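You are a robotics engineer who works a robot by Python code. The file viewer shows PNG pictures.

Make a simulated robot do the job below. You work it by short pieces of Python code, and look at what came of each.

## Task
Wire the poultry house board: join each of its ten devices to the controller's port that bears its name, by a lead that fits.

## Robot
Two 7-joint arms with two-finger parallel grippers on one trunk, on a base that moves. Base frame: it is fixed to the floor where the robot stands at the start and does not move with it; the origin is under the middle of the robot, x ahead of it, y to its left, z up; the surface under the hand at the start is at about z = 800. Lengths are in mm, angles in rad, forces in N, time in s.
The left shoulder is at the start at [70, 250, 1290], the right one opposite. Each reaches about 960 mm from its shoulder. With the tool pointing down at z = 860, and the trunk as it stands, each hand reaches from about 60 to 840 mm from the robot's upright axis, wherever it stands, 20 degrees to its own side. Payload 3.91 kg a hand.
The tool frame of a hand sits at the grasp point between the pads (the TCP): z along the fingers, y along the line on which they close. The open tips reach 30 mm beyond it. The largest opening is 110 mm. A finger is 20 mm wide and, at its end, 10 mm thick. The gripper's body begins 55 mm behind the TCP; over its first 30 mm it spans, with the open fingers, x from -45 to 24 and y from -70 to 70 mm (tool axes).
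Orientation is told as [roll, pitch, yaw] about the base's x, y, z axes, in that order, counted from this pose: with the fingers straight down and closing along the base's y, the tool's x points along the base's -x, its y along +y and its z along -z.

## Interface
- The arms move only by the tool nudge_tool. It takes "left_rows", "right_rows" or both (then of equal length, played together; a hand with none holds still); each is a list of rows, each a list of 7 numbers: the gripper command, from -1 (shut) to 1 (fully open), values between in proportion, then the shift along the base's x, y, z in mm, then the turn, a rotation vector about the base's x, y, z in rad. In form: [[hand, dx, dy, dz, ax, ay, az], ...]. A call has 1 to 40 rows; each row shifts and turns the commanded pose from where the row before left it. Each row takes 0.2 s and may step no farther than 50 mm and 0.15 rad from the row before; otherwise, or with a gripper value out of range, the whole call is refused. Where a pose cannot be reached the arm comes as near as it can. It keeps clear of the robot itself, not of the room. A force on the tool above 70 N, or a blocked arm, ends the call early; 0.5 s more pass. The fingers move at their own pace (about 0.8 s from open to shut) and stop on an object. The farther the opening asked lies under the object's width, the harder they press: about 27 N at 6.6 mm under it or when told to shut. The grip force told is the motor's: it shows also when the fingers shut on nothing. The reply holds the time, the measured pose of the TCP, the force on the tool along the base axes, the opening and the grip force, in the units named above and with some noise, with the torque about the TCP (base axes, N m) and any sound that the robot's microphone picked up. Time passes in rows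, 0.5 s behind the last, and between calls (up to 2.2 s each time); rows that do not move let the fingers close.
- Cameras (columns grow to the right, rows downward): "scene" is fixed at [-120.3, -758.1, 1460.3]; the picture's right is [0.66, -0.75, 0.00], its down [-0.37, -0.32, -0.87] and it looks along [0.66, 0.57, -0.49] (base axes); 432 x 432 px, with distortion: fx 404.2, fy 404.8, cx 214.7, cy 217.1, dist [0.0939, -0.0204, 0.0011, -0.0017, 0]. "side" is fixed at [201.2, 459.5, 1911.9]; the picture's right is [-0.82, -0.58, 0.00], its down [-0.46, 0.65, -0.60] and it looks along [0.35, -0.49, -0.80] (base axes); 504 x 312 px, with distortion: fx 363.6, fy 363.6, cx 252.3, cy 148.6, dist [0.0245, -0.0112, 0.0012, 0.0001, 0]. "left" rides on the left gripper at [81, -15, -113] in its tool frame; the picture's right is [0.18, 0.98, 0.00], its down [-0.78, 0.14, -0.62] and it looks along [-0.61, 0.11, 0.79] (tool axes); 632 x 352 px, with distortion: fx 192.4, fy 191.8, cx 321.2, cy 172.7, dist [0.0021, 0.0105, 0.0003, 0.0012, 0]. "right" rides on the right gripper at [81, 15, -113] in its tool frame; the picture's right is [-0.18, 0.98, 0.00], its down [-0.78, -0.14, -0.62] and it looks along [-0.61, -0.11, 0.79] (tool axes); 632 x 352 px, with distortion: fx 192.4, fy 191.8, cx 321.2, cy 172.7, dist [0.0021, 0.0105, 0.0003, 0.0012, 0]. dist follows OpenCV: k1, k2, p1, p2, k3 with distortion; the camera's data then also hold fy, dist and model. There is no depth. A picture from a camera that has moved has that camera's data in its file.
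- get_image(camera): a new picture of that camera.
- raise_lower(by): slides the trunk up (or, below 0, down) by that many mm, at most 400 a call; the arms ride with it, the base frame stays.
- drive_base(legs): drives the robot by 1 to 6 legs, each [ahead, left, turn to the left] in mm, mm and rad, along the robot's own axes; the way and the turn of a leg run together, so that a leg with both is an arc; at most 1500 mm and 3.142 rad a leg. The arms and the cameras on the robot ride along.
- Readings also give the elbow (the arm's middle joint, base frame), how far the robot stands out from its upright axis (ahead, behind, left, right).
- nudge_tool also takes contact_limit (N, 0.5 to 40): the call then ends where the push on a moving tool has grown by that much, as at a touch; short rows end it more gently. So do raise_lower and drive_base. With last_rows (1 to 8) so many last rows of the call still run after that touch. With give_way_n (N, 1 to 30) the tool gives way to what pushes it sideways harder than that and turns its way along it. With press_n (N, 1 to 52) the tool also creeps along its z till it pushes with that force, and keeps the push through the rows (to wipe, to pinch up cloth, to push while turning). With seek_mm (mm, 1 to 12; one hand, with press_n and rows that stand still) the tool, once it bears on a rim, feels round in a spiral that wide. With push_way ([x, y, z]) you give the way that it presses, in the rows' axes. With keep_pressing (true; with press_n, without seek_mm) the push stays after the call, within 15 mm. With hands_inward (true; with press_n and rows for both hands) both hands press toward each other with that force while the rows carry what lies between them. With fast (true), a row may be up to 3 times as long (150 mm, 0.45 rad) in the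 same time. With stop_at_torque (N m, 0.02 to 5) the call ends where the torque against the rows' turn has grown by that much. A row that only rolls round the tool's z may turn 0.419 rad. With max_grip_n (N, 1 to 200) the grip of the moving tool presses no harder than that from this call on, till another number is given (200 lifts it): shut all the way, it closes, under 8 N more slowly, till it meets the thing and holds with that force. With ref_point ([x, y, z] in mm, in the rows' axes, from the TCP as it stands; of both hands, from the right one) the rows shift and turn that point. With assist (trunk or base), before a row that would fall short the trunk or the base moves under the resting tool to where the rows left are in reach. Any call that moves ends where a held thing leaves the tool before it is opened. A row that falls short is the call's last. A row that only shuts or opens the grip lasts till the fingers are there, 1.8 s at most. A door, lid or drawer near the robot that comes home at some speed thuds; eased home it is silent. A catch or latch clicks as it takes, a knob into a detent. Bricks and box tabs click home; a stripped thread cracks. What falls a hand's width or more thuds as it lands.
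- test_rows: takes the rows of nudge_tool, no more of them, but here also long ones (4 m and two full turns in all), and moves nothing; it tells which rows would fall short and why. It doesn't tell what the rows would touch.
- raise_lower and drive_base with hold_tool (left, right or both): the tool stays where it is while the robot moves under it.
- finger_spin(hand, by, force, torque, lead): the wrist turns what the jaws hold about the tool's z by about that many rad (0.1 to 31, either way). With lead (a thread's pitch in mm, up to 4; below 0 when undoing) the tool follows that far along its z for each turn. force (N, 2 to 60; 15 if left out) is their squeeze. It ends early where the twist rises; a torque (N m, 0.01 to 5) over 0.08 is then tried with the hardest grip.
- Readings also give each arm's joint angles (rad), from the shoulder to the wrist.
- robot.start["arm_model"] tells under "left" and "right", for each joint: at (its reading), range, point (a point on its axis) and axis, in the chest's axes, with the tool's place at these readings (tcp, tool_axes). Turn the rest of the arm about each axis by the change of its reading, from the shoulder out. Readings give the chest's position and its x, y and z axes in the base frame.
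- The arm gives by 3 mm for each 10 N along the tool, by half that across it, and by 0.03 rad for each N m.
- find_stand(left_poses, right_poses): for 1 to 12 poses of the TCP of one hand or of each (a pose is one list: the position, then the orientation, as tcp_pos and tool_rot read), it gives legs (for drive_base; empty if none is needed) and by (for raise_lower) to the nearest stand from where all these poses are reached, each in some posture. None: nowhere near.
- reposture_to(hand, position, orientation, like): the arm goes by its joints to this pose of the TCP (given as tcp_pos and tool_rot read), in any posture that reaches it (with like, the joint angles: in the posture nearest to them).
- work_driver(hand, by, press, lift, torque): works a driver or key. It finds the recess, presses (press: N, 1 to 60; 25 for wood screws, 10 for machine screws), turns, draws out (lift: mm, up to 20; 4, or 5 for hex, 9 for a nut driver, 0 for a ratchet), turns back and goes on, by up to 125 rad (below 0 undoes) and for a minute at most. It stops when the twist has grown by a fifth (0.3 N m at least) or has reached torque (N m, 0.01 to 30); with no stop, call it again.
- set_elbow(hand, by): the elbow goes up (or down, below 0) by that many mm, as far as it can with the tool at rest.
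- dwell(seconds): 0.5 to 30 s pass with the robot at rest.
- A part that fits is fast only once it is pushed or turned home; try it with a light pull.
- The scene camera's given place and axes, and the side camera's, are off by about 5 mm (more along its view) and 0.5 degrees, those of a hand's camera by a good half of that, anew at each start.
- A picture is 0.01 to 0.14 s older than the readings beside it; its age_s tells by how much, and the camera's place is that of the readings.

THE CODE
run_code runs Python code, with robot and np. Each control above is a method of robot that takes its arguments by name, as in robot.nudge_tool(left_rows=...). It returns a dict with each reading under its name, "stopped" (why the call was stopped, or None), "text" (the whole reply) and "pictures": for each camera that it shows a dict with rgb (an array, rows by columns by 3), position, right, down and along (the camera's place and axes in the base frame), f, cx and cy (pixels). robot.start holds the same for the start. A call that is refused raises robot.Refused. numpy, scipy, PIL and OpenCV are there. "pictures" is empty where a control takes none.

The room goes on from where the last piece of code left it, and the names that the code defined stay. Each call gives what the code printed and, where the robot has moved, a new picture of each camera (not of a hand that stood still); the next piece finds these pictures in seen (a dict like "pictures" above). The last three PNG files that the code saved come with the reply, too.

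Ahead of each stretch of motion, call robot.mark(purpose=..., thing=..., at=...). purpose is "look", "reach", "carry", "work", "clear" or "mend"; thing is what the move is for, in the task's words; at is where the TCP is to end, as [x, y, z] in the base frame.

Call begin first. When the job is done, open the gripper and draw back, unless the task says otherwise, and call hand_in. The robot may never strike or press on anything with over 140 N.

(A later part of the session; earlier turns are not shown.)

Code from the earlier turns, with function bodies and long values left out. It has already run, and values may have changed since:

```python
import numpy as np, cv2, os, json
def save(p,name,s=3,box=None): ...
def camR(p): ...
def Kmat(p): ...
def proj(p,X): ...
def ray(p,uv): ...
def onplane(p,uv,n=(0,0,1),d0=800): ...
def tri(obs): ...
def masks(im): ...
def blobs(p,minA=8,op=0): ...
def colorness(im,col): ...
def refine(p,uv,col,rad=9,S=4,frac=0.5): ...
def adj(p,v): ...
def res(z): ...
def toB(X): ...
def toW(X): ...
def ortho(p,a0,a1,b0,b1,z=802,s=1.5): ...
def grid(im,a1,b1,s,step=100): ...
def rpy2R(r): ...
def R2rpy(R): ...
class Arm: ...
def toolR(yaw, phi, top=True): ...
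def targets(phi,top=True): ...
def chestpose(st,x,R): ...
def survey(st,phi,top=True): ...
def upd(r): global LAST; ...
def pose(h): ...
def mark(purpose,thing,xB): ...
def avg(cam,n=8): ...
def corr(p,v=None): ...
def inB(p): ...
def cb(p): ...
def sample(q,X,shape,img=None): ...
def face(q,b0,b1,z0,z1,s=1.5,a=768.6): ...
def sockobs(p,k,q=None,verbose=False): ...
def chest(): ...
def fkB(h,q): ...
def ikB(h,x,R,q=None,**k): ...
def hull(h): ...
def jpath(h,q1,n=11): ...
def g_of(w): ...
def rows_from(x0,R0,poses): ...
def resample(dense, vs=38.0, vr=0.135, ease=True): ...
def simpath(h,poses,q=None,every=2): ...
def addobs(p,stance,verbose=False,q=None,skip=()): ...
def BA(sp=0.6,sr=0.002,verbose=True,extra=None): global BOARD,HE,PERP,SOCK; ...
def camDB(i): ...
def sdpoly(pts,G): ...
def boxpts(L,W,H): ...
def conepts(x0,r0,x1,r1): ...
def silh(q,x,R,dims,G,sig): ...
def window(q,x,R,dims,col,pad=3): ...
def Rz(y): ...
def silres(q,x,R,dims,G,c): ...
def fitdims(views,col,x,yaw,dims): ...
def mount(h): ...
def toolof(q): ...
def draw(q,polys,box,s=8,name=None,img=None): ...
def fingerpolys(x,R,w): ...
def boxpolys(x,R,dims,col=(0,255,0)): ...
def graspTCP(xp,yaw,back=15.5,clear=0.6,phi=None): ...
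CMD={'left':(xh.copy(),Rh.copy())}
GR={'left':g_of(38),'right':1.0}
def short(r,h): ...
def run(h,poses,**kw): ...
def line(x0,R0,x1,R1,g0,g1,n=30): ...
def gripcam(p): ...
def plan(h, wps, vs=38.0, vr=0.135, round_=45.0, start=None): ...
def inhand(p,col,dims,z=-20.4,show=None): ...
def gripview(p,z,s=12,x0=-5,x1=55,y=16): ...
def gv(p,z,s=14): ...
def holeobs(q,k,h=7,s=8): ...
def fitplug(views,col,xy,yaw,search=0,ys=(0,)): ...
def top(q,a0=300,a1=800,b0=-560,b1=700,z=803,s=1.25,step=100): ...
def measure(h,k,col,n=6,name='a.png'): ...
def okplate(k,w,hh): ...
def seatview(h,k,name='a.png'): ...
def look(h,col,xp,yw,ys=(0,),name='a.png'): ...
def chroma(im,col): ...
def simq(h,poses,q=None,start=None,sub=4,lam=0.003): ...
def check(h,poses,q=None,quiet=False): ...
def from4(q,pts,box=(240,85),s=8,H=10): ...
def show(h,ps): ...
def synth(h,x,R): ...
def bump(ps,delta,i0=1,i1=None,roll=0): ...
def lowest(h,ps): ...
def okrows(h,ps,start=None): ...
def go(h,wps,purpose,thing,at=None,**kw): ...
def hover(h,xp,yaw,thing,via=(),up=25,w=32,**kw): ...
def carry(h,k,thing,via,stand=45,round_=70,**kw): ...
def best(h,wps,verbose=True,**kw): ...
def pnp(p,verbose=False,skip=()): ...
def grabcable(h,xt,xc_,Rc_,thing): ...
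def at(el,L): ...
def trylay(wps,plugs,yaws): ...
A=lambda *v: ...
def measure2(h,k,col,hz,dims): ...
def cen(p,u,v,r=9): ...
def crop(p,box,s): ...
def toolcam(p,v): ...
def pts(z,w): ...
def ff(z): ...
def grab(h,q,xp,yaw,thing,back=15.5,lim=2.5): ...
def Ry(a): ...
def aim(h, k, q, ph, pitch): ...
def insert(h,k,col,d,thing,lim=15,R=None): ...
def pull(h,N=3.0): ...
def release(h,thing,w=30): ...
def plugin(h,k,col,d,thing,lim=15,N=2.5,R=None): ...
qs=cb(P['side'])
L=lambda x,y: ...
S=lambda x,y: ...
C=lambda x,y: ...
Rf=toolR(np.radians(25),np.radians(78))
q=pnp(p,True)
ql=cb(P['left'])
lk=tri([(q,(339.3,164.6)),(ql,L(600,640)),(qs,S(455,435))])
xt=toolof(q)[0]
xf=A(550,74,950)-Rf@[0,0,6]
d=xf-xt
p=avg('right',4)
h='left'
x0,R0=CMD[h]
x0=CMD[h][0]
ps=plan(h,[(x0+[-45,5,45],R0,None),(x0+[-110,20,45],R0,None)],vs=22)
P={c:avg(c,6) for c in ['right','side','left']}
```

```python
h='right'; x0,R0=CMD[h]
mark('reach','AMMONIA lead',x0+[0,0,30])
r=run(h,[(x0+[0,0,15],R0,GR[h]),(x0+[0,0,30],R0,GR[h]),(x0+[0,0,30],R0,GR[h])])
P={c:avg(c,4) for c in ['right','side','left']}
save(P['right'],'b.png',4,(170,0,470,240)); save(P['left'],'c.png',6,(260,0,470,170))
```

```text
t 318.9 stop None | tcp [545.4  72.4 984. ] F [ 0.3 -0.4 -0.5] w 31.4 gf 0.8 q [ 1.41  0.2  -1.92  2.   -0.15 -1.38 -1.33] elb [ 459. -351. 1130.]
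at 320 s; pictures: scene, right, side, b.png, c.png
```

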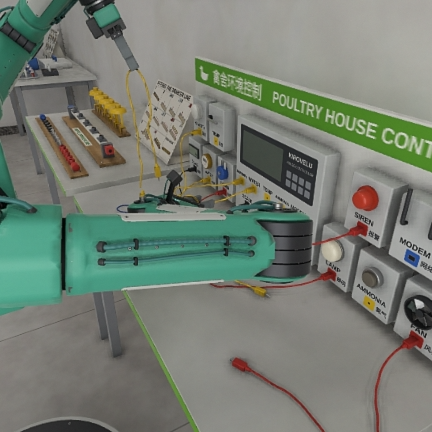

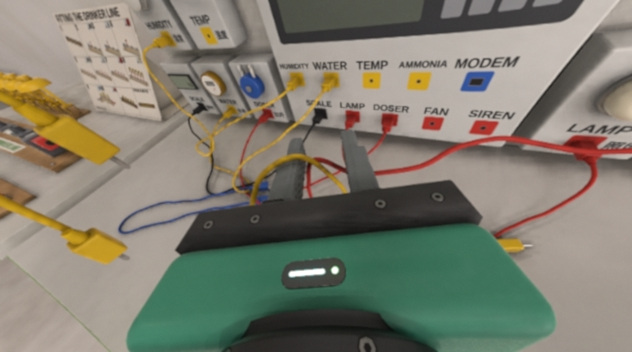

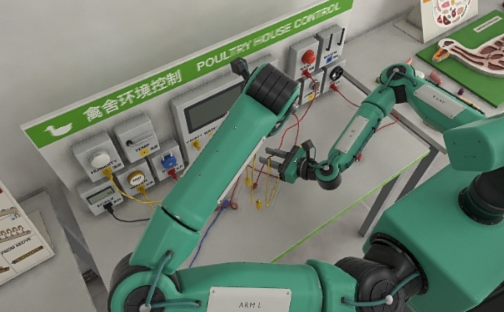

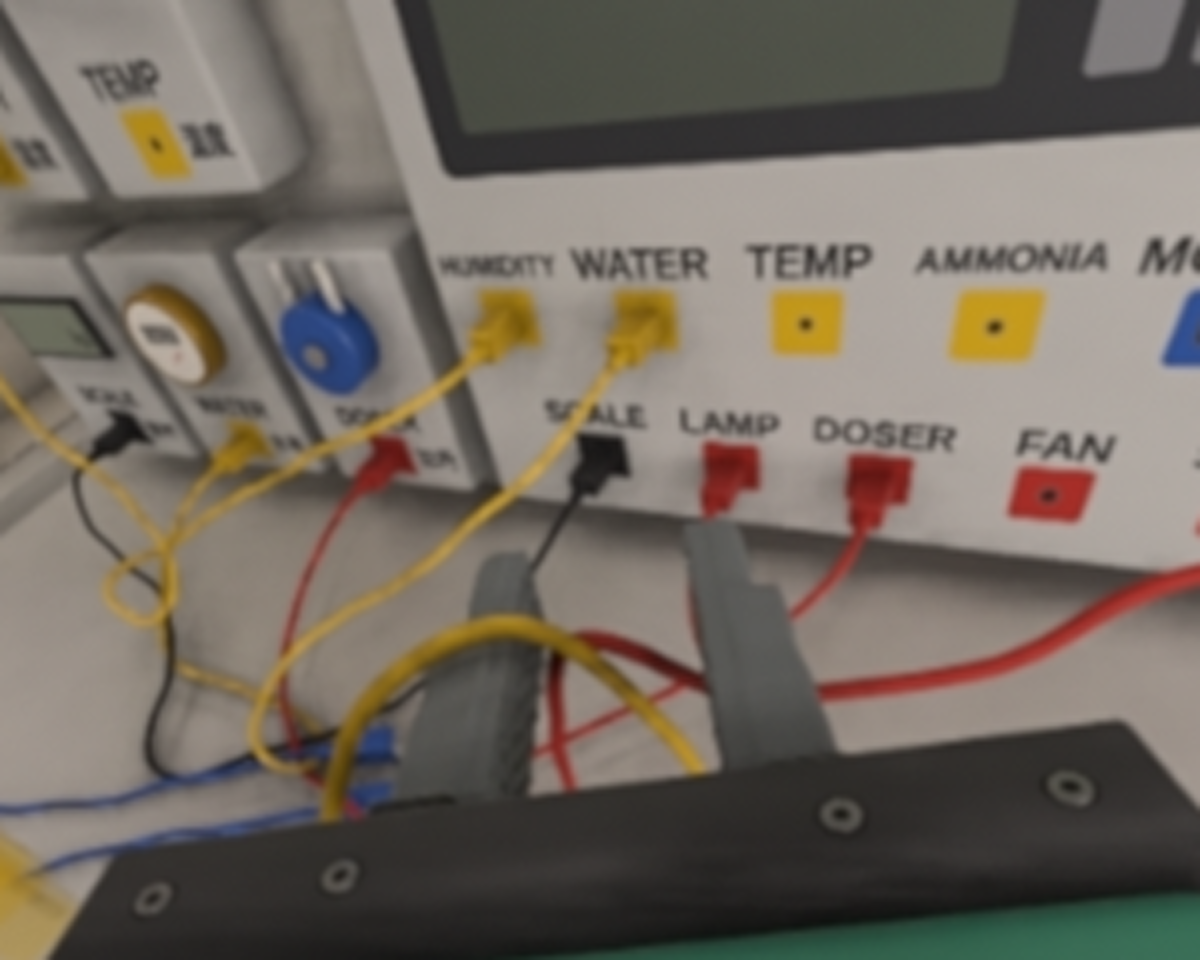

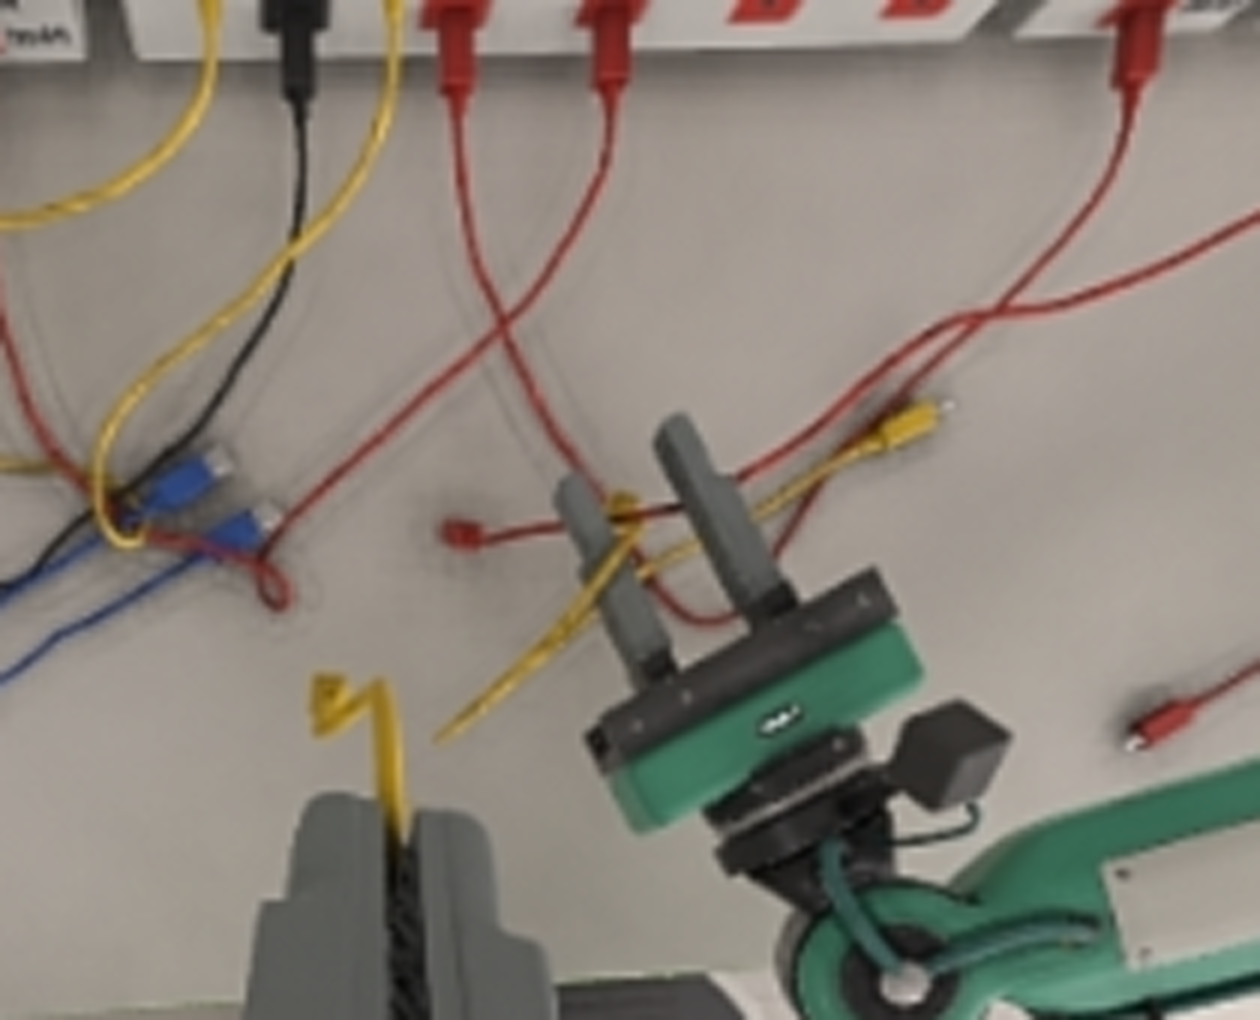

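```python
h='right'; x0,R0=CMD[h]
ps=[(x0,R0,-1)]
mark('carry','SIREN lead',A(560,-345,905)); r=run(h,ps)
ps=best(h,[(A(545,0,1015),None,None),(A(560,-225,1000),None,None),(A(560,-345,905),toolR(np.radians(10),np.radians(72)),None)],vs=32)
if check(h,ps): r=run(h,ps)
P={c:avg(c,4) for c in ['right','side','left','scene']}
save(P['right'],'b.png',4,(170,0,470,240)); save(P['left'],'c.png',6,(320,0,560,170)); save(P['side'],'a.png',8,(255,90,410,215))
```

```text
t 320.8 stop None | tcp [545.1  71.8 983. ] F [-0.7 -1.   0.1] w 3.6 gf 27.4 q [ 1.41  0.2  -1.92  2.   -0.16 -1.38 -1.32] elb [ 458. -351. 1131.]
   >> left_mean force: [0.19, -0.02, -0.47]
   >> right_mean force: [0.03, -0.57, 0.1]
pitch 7.5 cost 1.72
rows 16 min margin 0.21 max err 0.0 max dq 0.08 elbow z min 1137 end q [ 1.45  1.17 -2.2   2.16 -0.54 -0.91 -1.1 ] elbow [ 241. -651. 1170.] | every row is in reach
t 326.7 stop None | tcp [ 557.6 -343.6  905.1] F [-0.2  0.2  0.1] w 3.6 gf 26.8 q [ 1.39  1.18 -2.13  2.16 -0.55 -0.9  -1.12] elb [ 233. -650. 1161.]
at 327 s; pictures: scene, right, side, b.png, c.png, a.png
```

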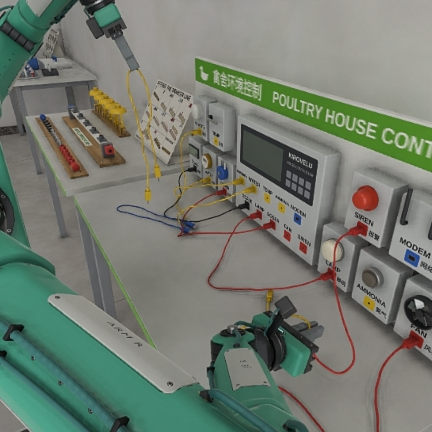

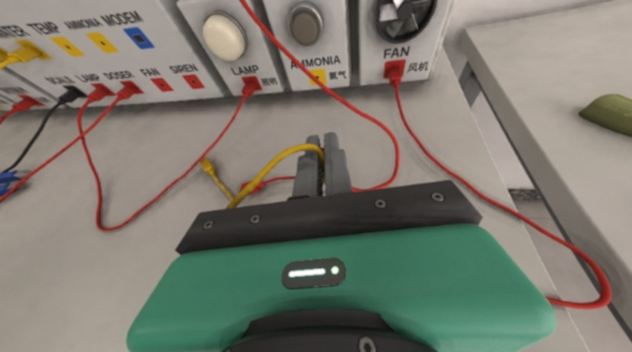

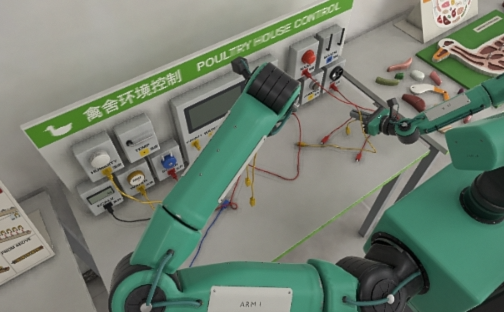

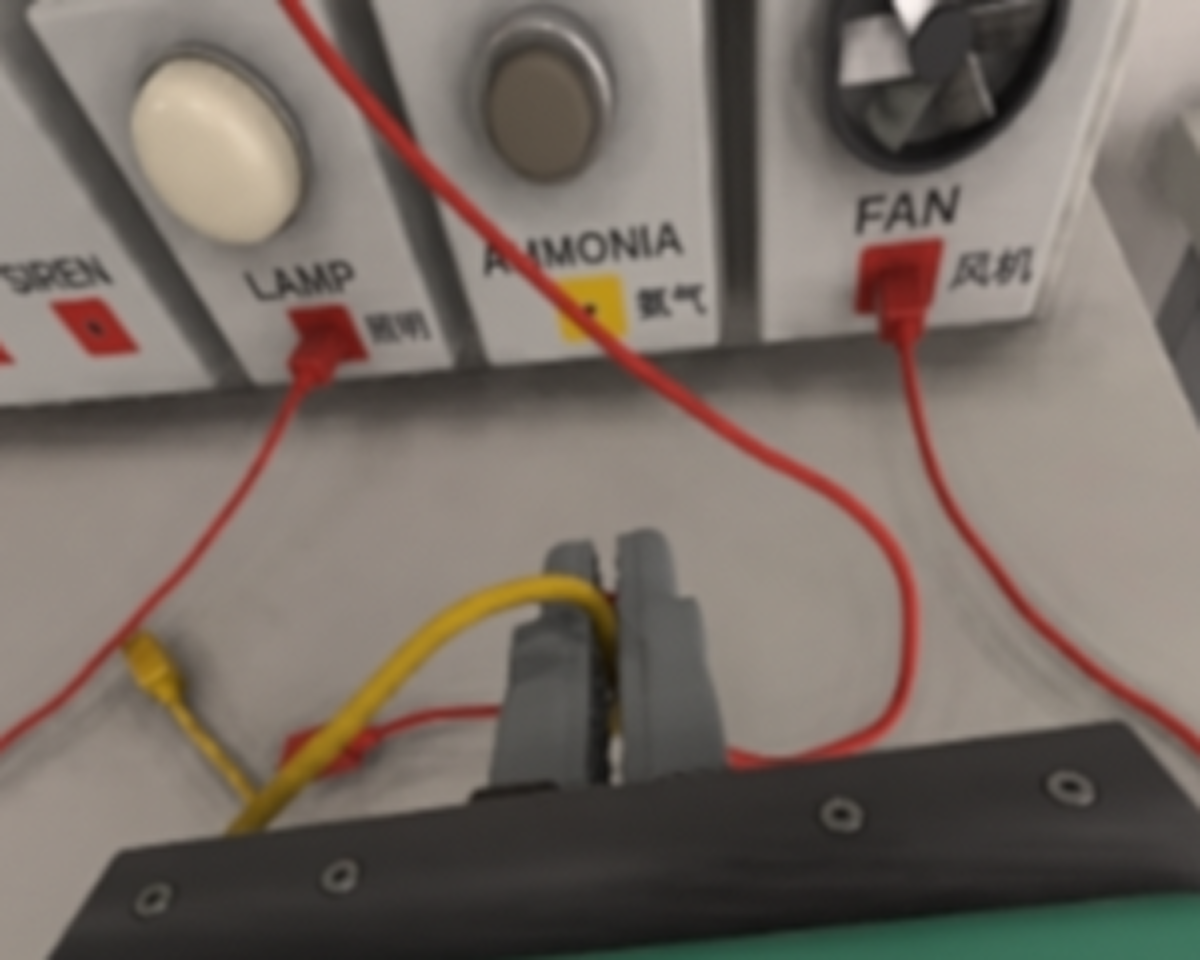

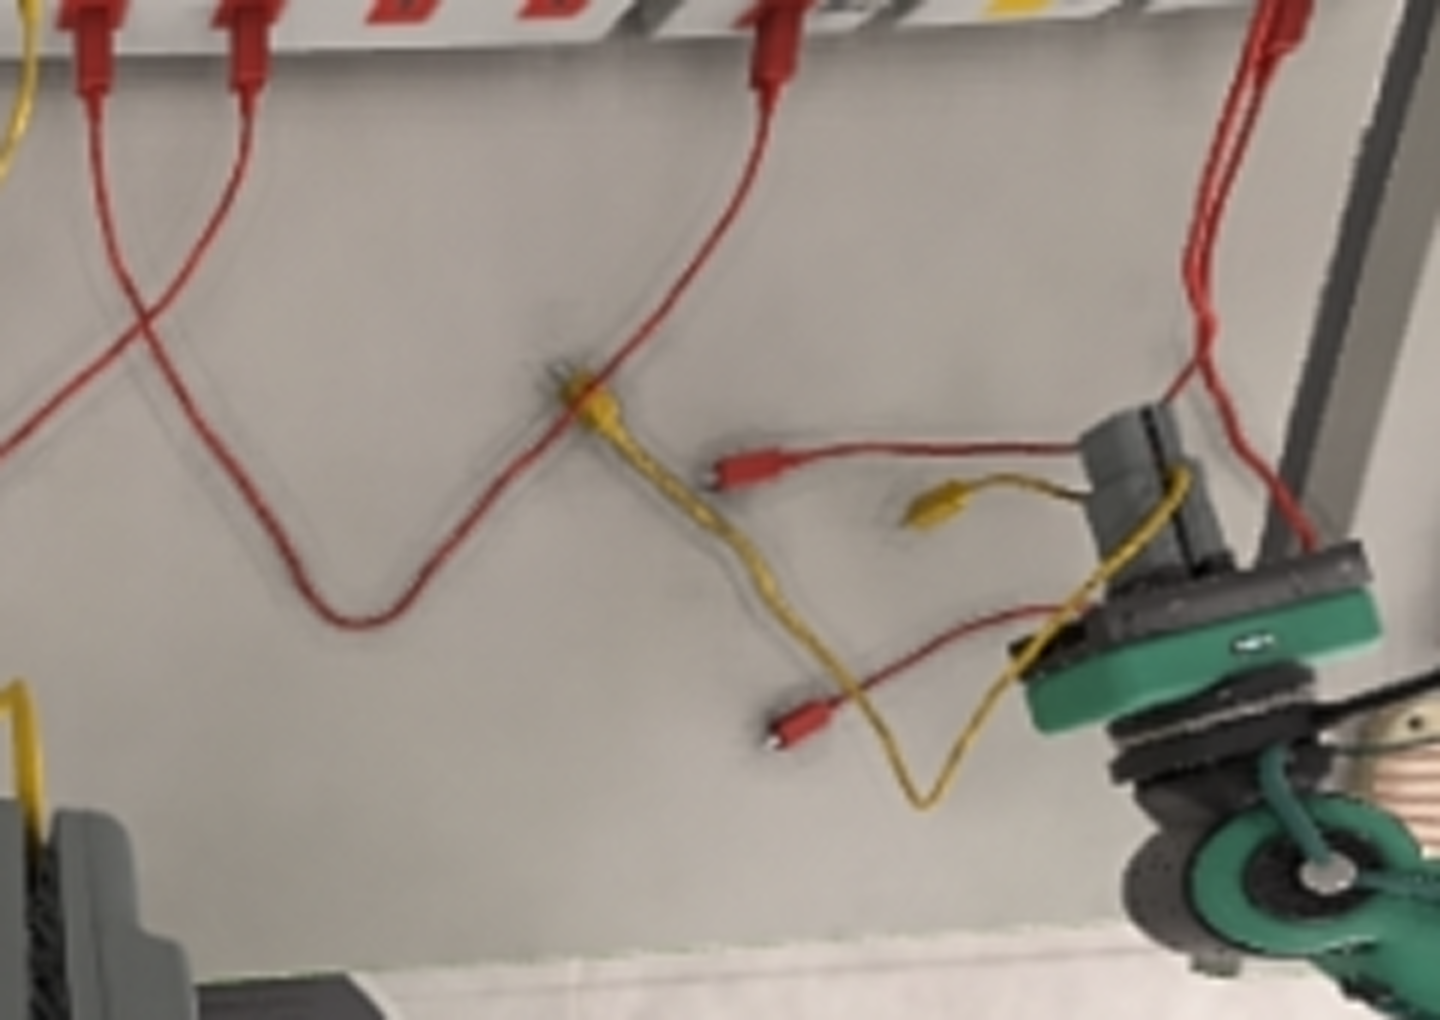

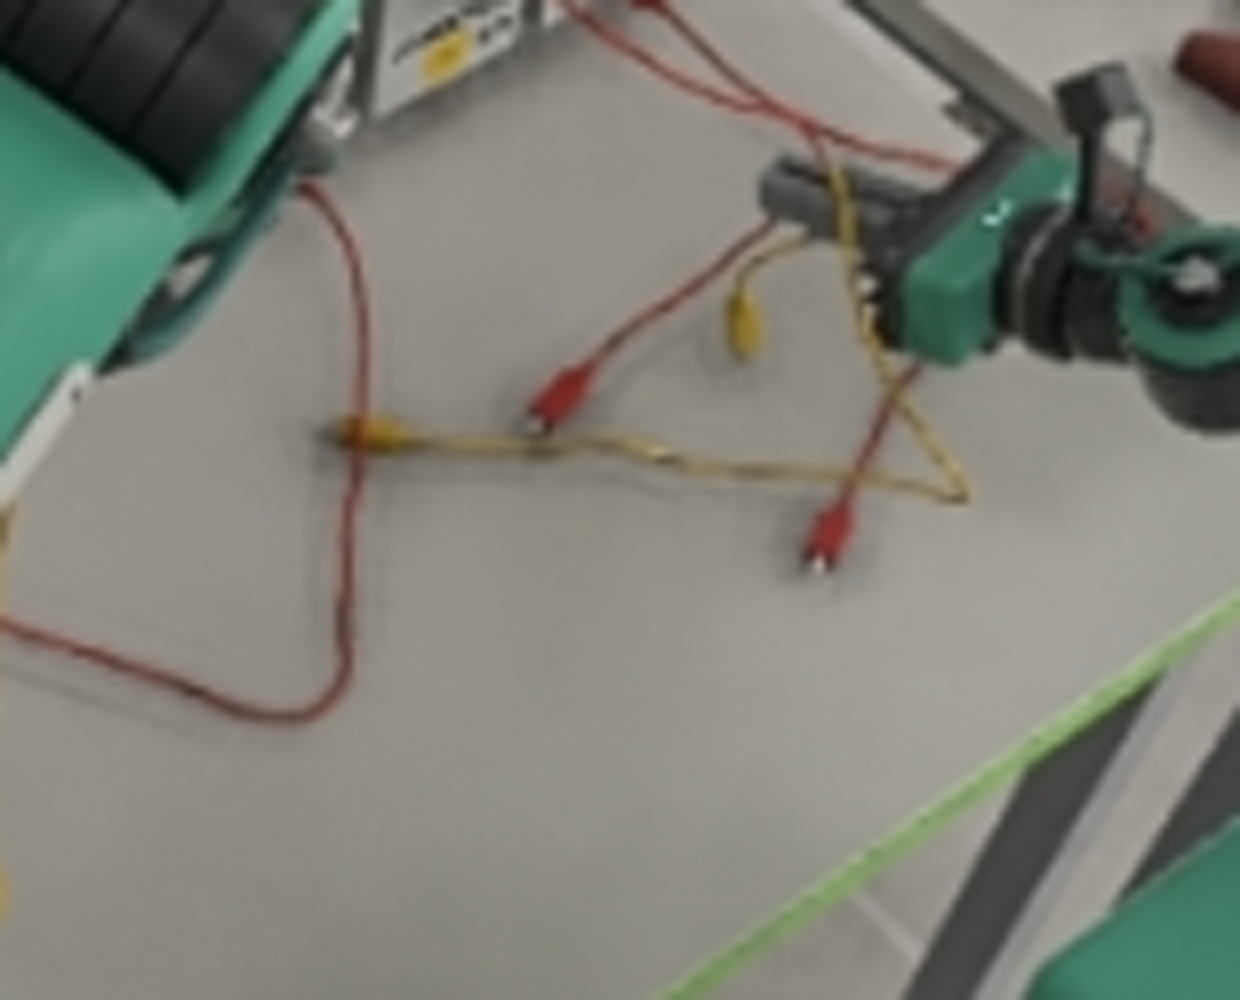

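```python
x0,R0=CMD[h]
mark('clear','SIREN lead',x0+[-10,0,25])
r=run(h,[(x0,R0,g_of(48)),(x0,R0,g_of(48)),(x0+[-5,0,12],R0,g_of(48)),(x0+[-10,0,25],R0,g_of(48))])
P={c:avg(c,4) for c in ['right','side','left','scene']}
save(P['right'],'b.png',4,(170,0,470,240)); save(P['left'],'c.png',6,(320,0,560,170)); save(P['scene'],'a.png',7,(230,220,400,400))
```

```text
t 329.1 stop None | tcp [ 548.6 -342.7  928.7] F [ 0.2 -0.3 -0.5] w 48.2 gf 0.0 q [ 1.43  1.22 -2.12  2.22 -0.49 -0.9  -1.18] elb [ 220. -662. 1173.]
at 329 s; pictures: scene, right, side, b.png, c.png, a.png
```

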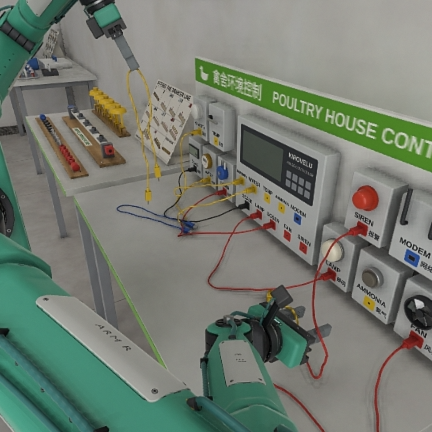

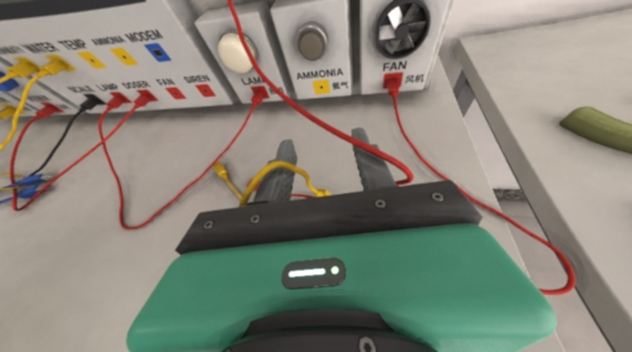

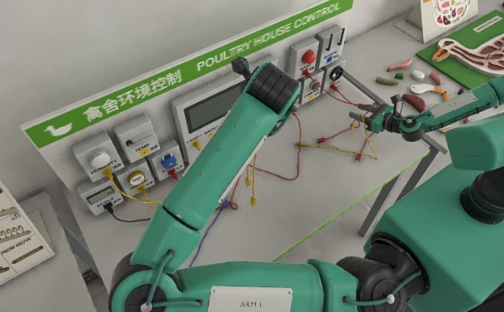

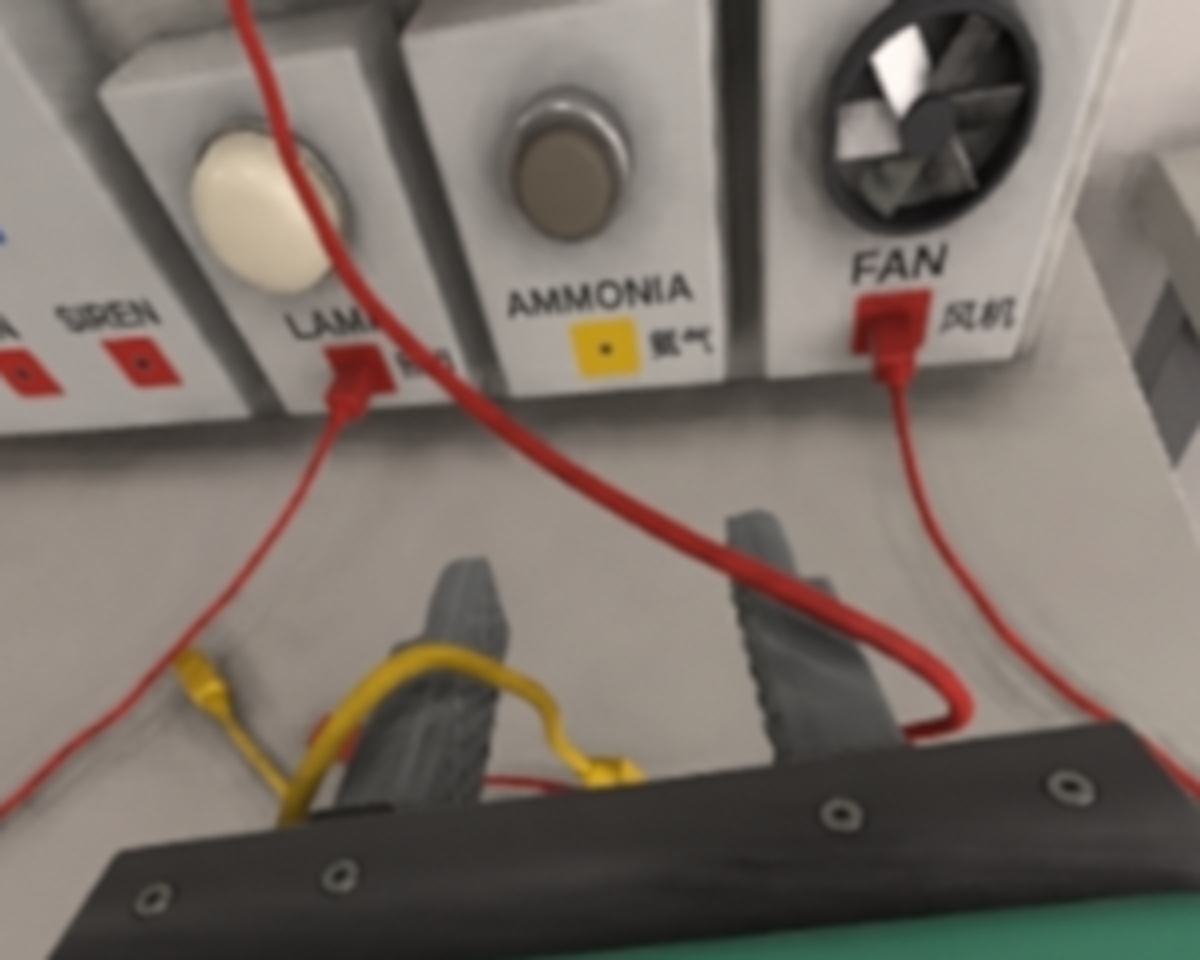

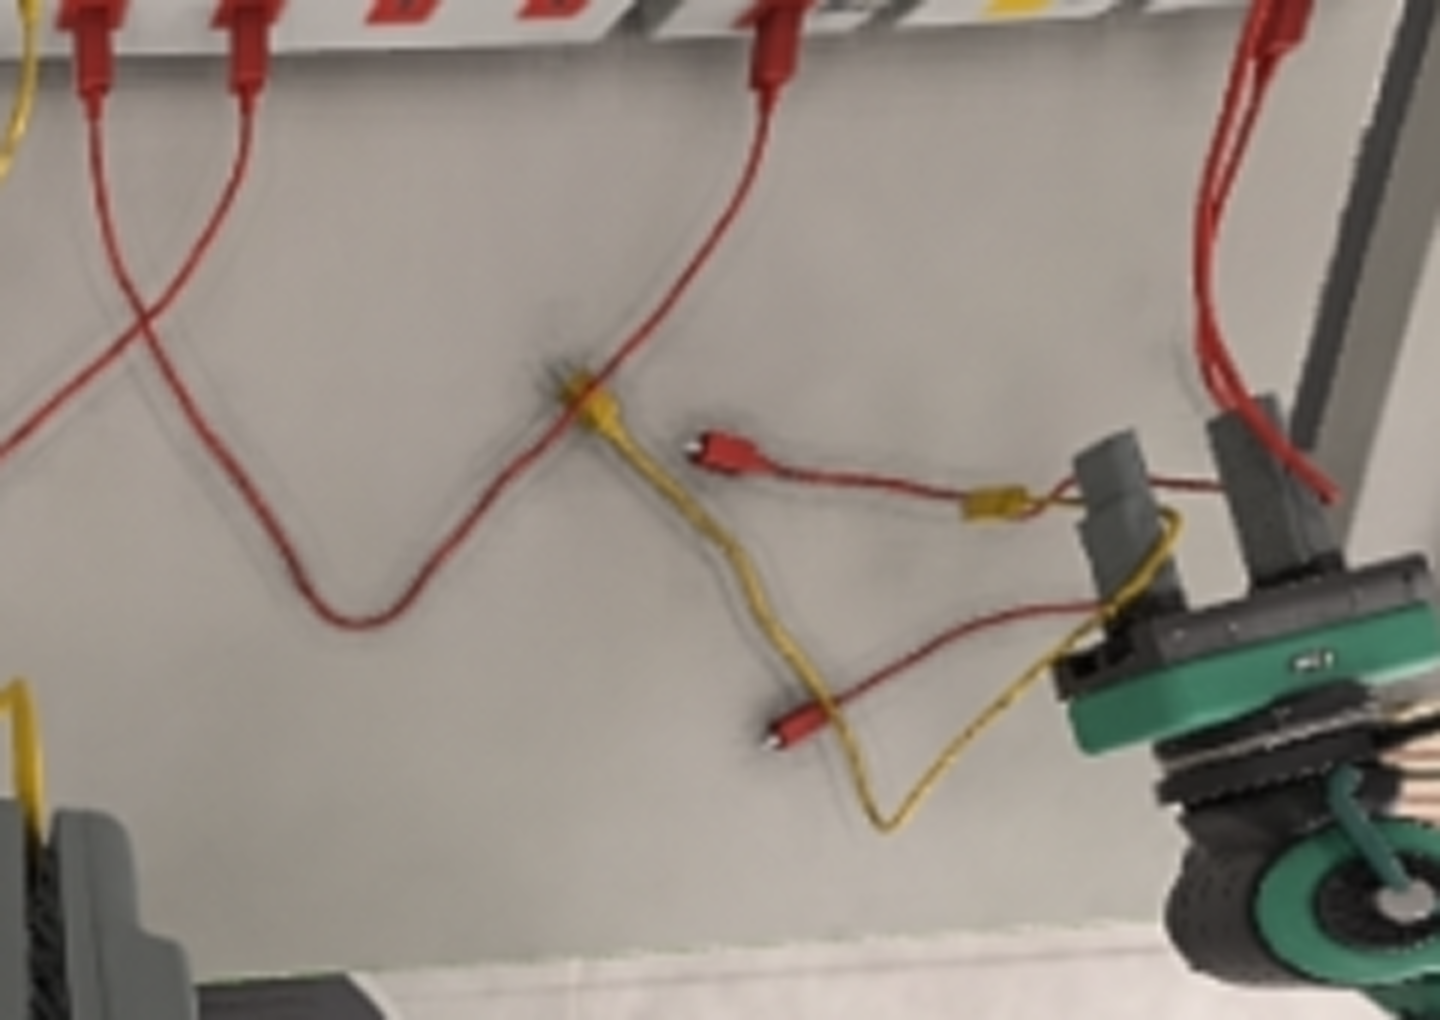

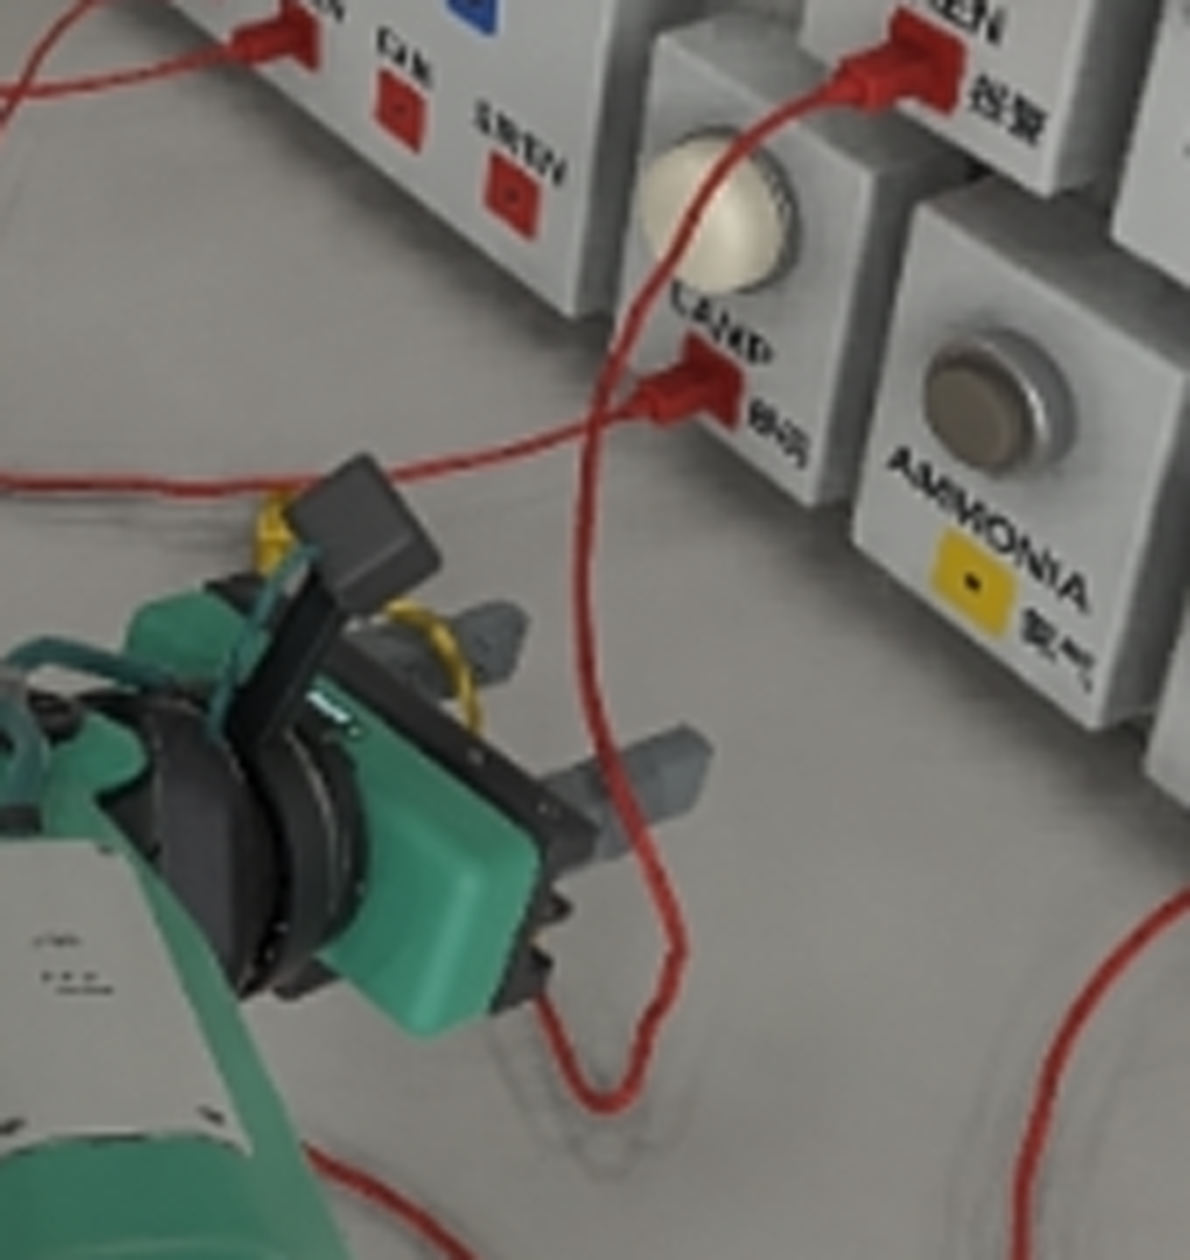

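```python
x0,R0=CMD[h]
mark('clear','SIREN lead',x0+[-75,5,0])
r=run(h,[(x0+[-25,0,-3],R0,g_of(48)),(x0+[-50,0,-4],R0,g_of(48)),(x0+[-72,8,0],R0,g_of(40)),(x0+[-85,20,10],R0,-1),(x0+[-85,20,10],R0,-1)])
P={c:avg(c,4) for c in ['right','side','left','scene']}
save(P['right'],'b.png',4,(170,0,470,240)); save(P['left'],'c.png',6,(320,0,560,170))
```

```text
t 330.4 stop None | tcp [ 462.5 -323.9  936.6] F [ 0.4 -0.1 -0.2] w 3.0 gf 26.6 q [ 1.33  1.31 -2.15  2.44 -0.59 -1.05 -1.24] elb [ 181. -671. 1165.]
at 331 s; pictures: scene, right, side, b.png, c.png
```

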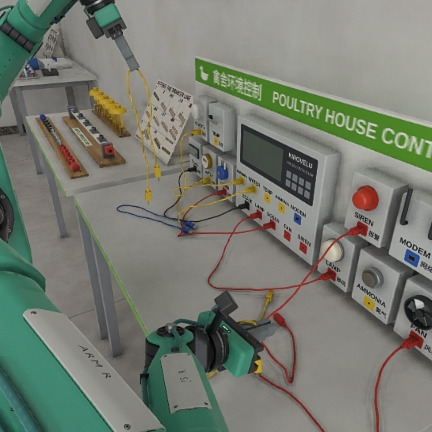

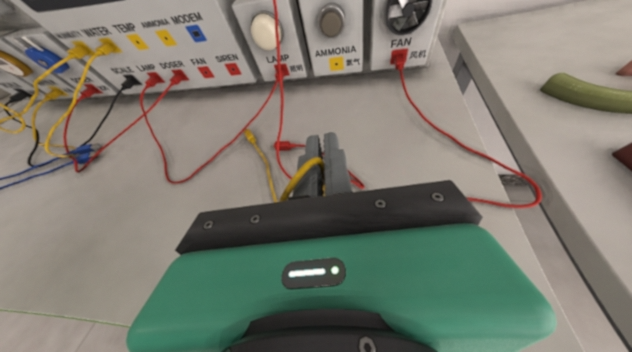

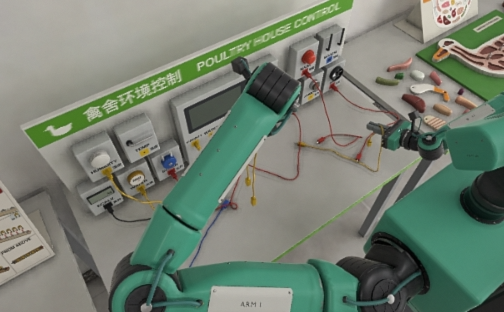

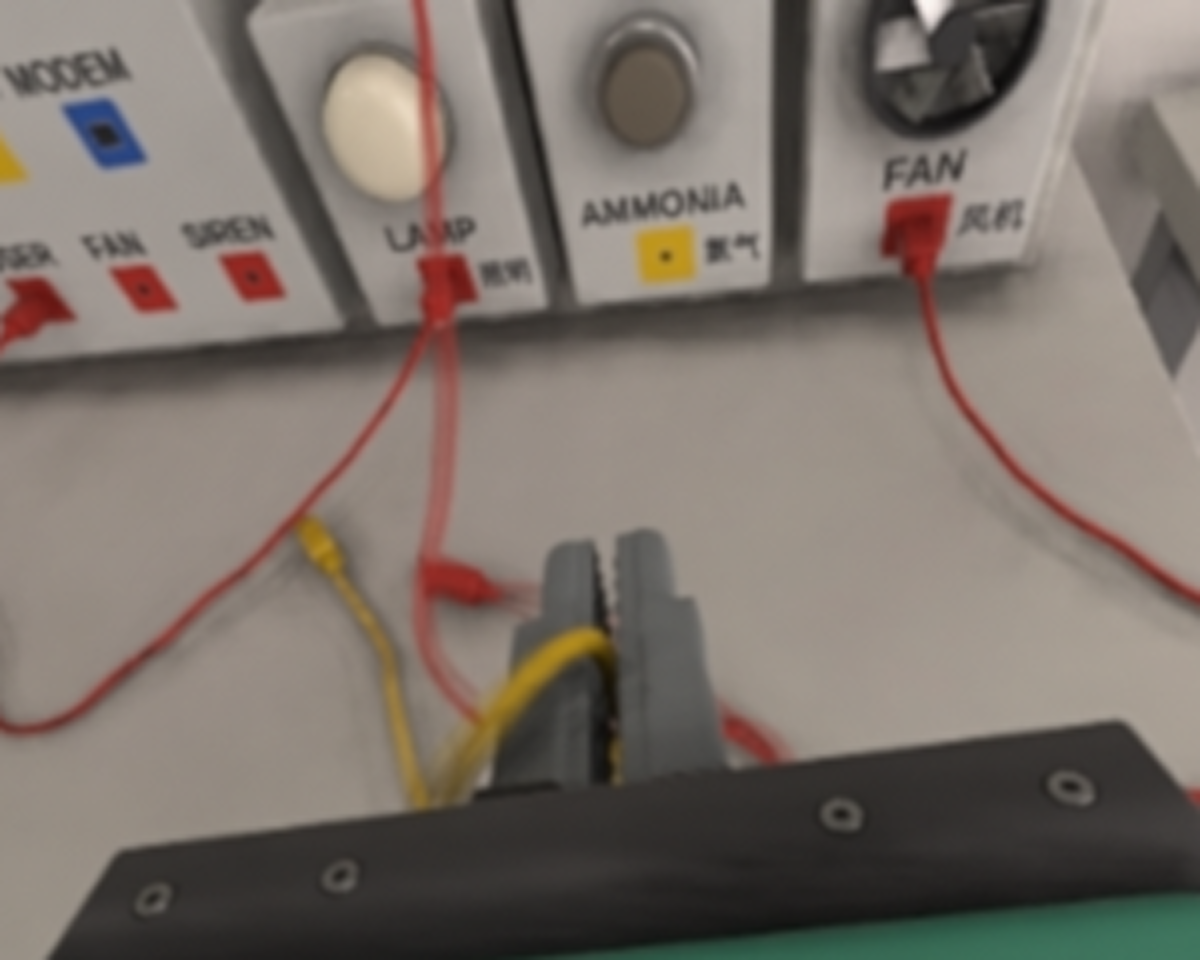

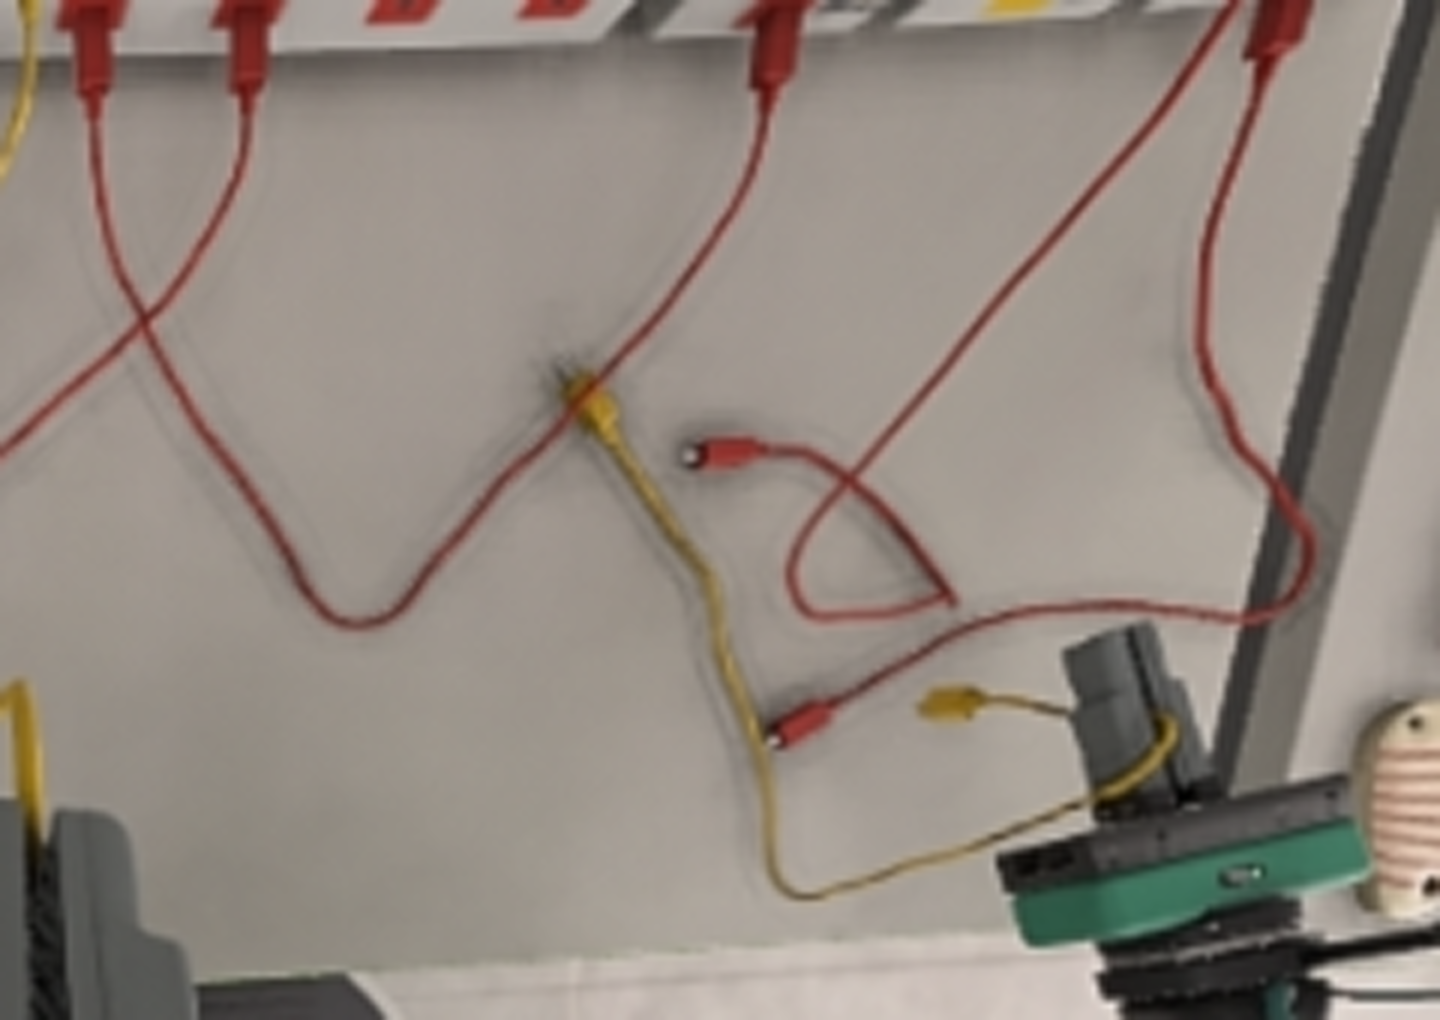

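```python
Ru=toolR(np.radians(10),np.radians(28))
wps=[(A(460,-220,1090),toolR(np.radians(10),np.radians(48)),None),(A(425,-60,1280),None,None),(A(425,-30,1345),Ru,None)]
r=go(h,wps,'carry','AMMONIA lead',round_=80,vs=32)
P={c:avg(c,4) for c in ['right','side','left','scene']}
save(P['scene'],'a.png',3); save(P['left'],'c.png',5,(280,0,560,200))
```

```text
pitch -19.5 cost 42.13
rows 17 min margin 0.00 max err 36.9 max dq 0.39 elbow z min 1171 end q [ 2.34  0.36 -1.47  1.92  1.9  -1.58 -1.71] elbow [ 344. -413. 1471.] | right hand would fall short: row 2, 3, 4, 5, 6, 7, 8, 9, 10, 11, 12, 13, 14, 15, 16, 17 (row 2: joint 4 at its end (1 is at the shoulder); short by 18.0 mm and 0.035 rad; another posture of the arm reaches the last pose; with assist the robot looks for a place from which the rows are in reach)
[ 465. -315.  954.] [ 1.38  1.3  -2.13  2.48 -0.45 -1.06 -1.32] 0.14 0.0 [ 190. -670. 1171.]
[ 464. -296.  981.] [ 1.47  1.27 -2.09  2.51 -0.2  -1.11 -1.43] 0.24 16.8 [ 205. -666. 1182.]
[ 463. -278. 1007.] [ 1.62  1.21 -2.03  2.51  0.19 -1.16 -1.56] 0.39 36.9 [ 228. -657. 1203.]
[ 462. -260. 1033.] [ 1.76  1.13 -1.96  2.51  0.56 -1.23 -1.63] 0.37 33.7 [ 256. -643. 1231.]
[ 460. -241. 1059.] [ 1.86  1.04 -1.89  2.51  0.89 -1.28 -1.67] 0.33 13.8 [ 283. -624. 1262.]
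[ 458. -221. 1085.] [ 1.95  0.95 -1.82  2.48  1.17 -1.32 -1.72] 0.28 0.0 [ 304. -604. 1291.]
[ 455. -202. 1110.] [ 2.    0.87 -1.77  2.42  1.36 -1.35 -1.73] 0.19 0.0 [ 320. -584. 1314.]
[ 452. -182. 1135.] [ 2.04  0.8  -1.72  2.37  1.5  -1.39 -1.74] 0.15 0.0 [ 333. -563. 1335.]
[ 447. -161. 1160.] [ 2.08  0.73 -1.68  2.31  1.62 -1.42 -1.74] 0.12 0.0 [ 343. -543. 1354.]
[ 443. -141. 1184.] [ 2.12  0.67 -1.64  2.26  1.71 -1.45 -1.73] 0.09 0.0 [ 351. -522. 1372.]
[ 438. -120. 1208.] [ 2.15  0.61 -1.6   2.21  1.78 -1.48 -1.72] 0.07 0.0 [ 356. -502. 1390.]
[ 434. -100. 1233.] [ 2.18  0.55 -1.57  2.16  1.82 -1.5  -1.7 ] 0.06 0.0 [ 359. -482. 1407.]
[ 429.  -79. 1257.] [ 2.22  0.49 -1.54  2.11  1.85 -1.52 -1.69] 0.06 0.0 [ 359. -462. 1424.]
[ 426.  -61. 1283.] [ 2.26  0.45 -1.51  2.06  1.87 -1.54 -1.68] 0.05 0.0 [ 356. -444. 1440.]
[ 425.  -45. 1311.] [ 2.3   0.41 -1.49  2.    1.88 -1.56 -1.69] 0.06 0.0 [ 351. -429. 1456.]
[ 425.  -35. 1335.] [ 2.33  0.38 -1.47  1.96  1.87 -1.57 -1.69] 0.04 0.0 [ 345. -419. 1468.]
[ 425.  -30. 1345.] [ 2.34  0.36 -1.47  1.92  1.9  -1.58 -1.71] 0.04 0.0 [ 344. -413. 1471.]
at 332 s; pictures: scene, side, a.png, c.png
```

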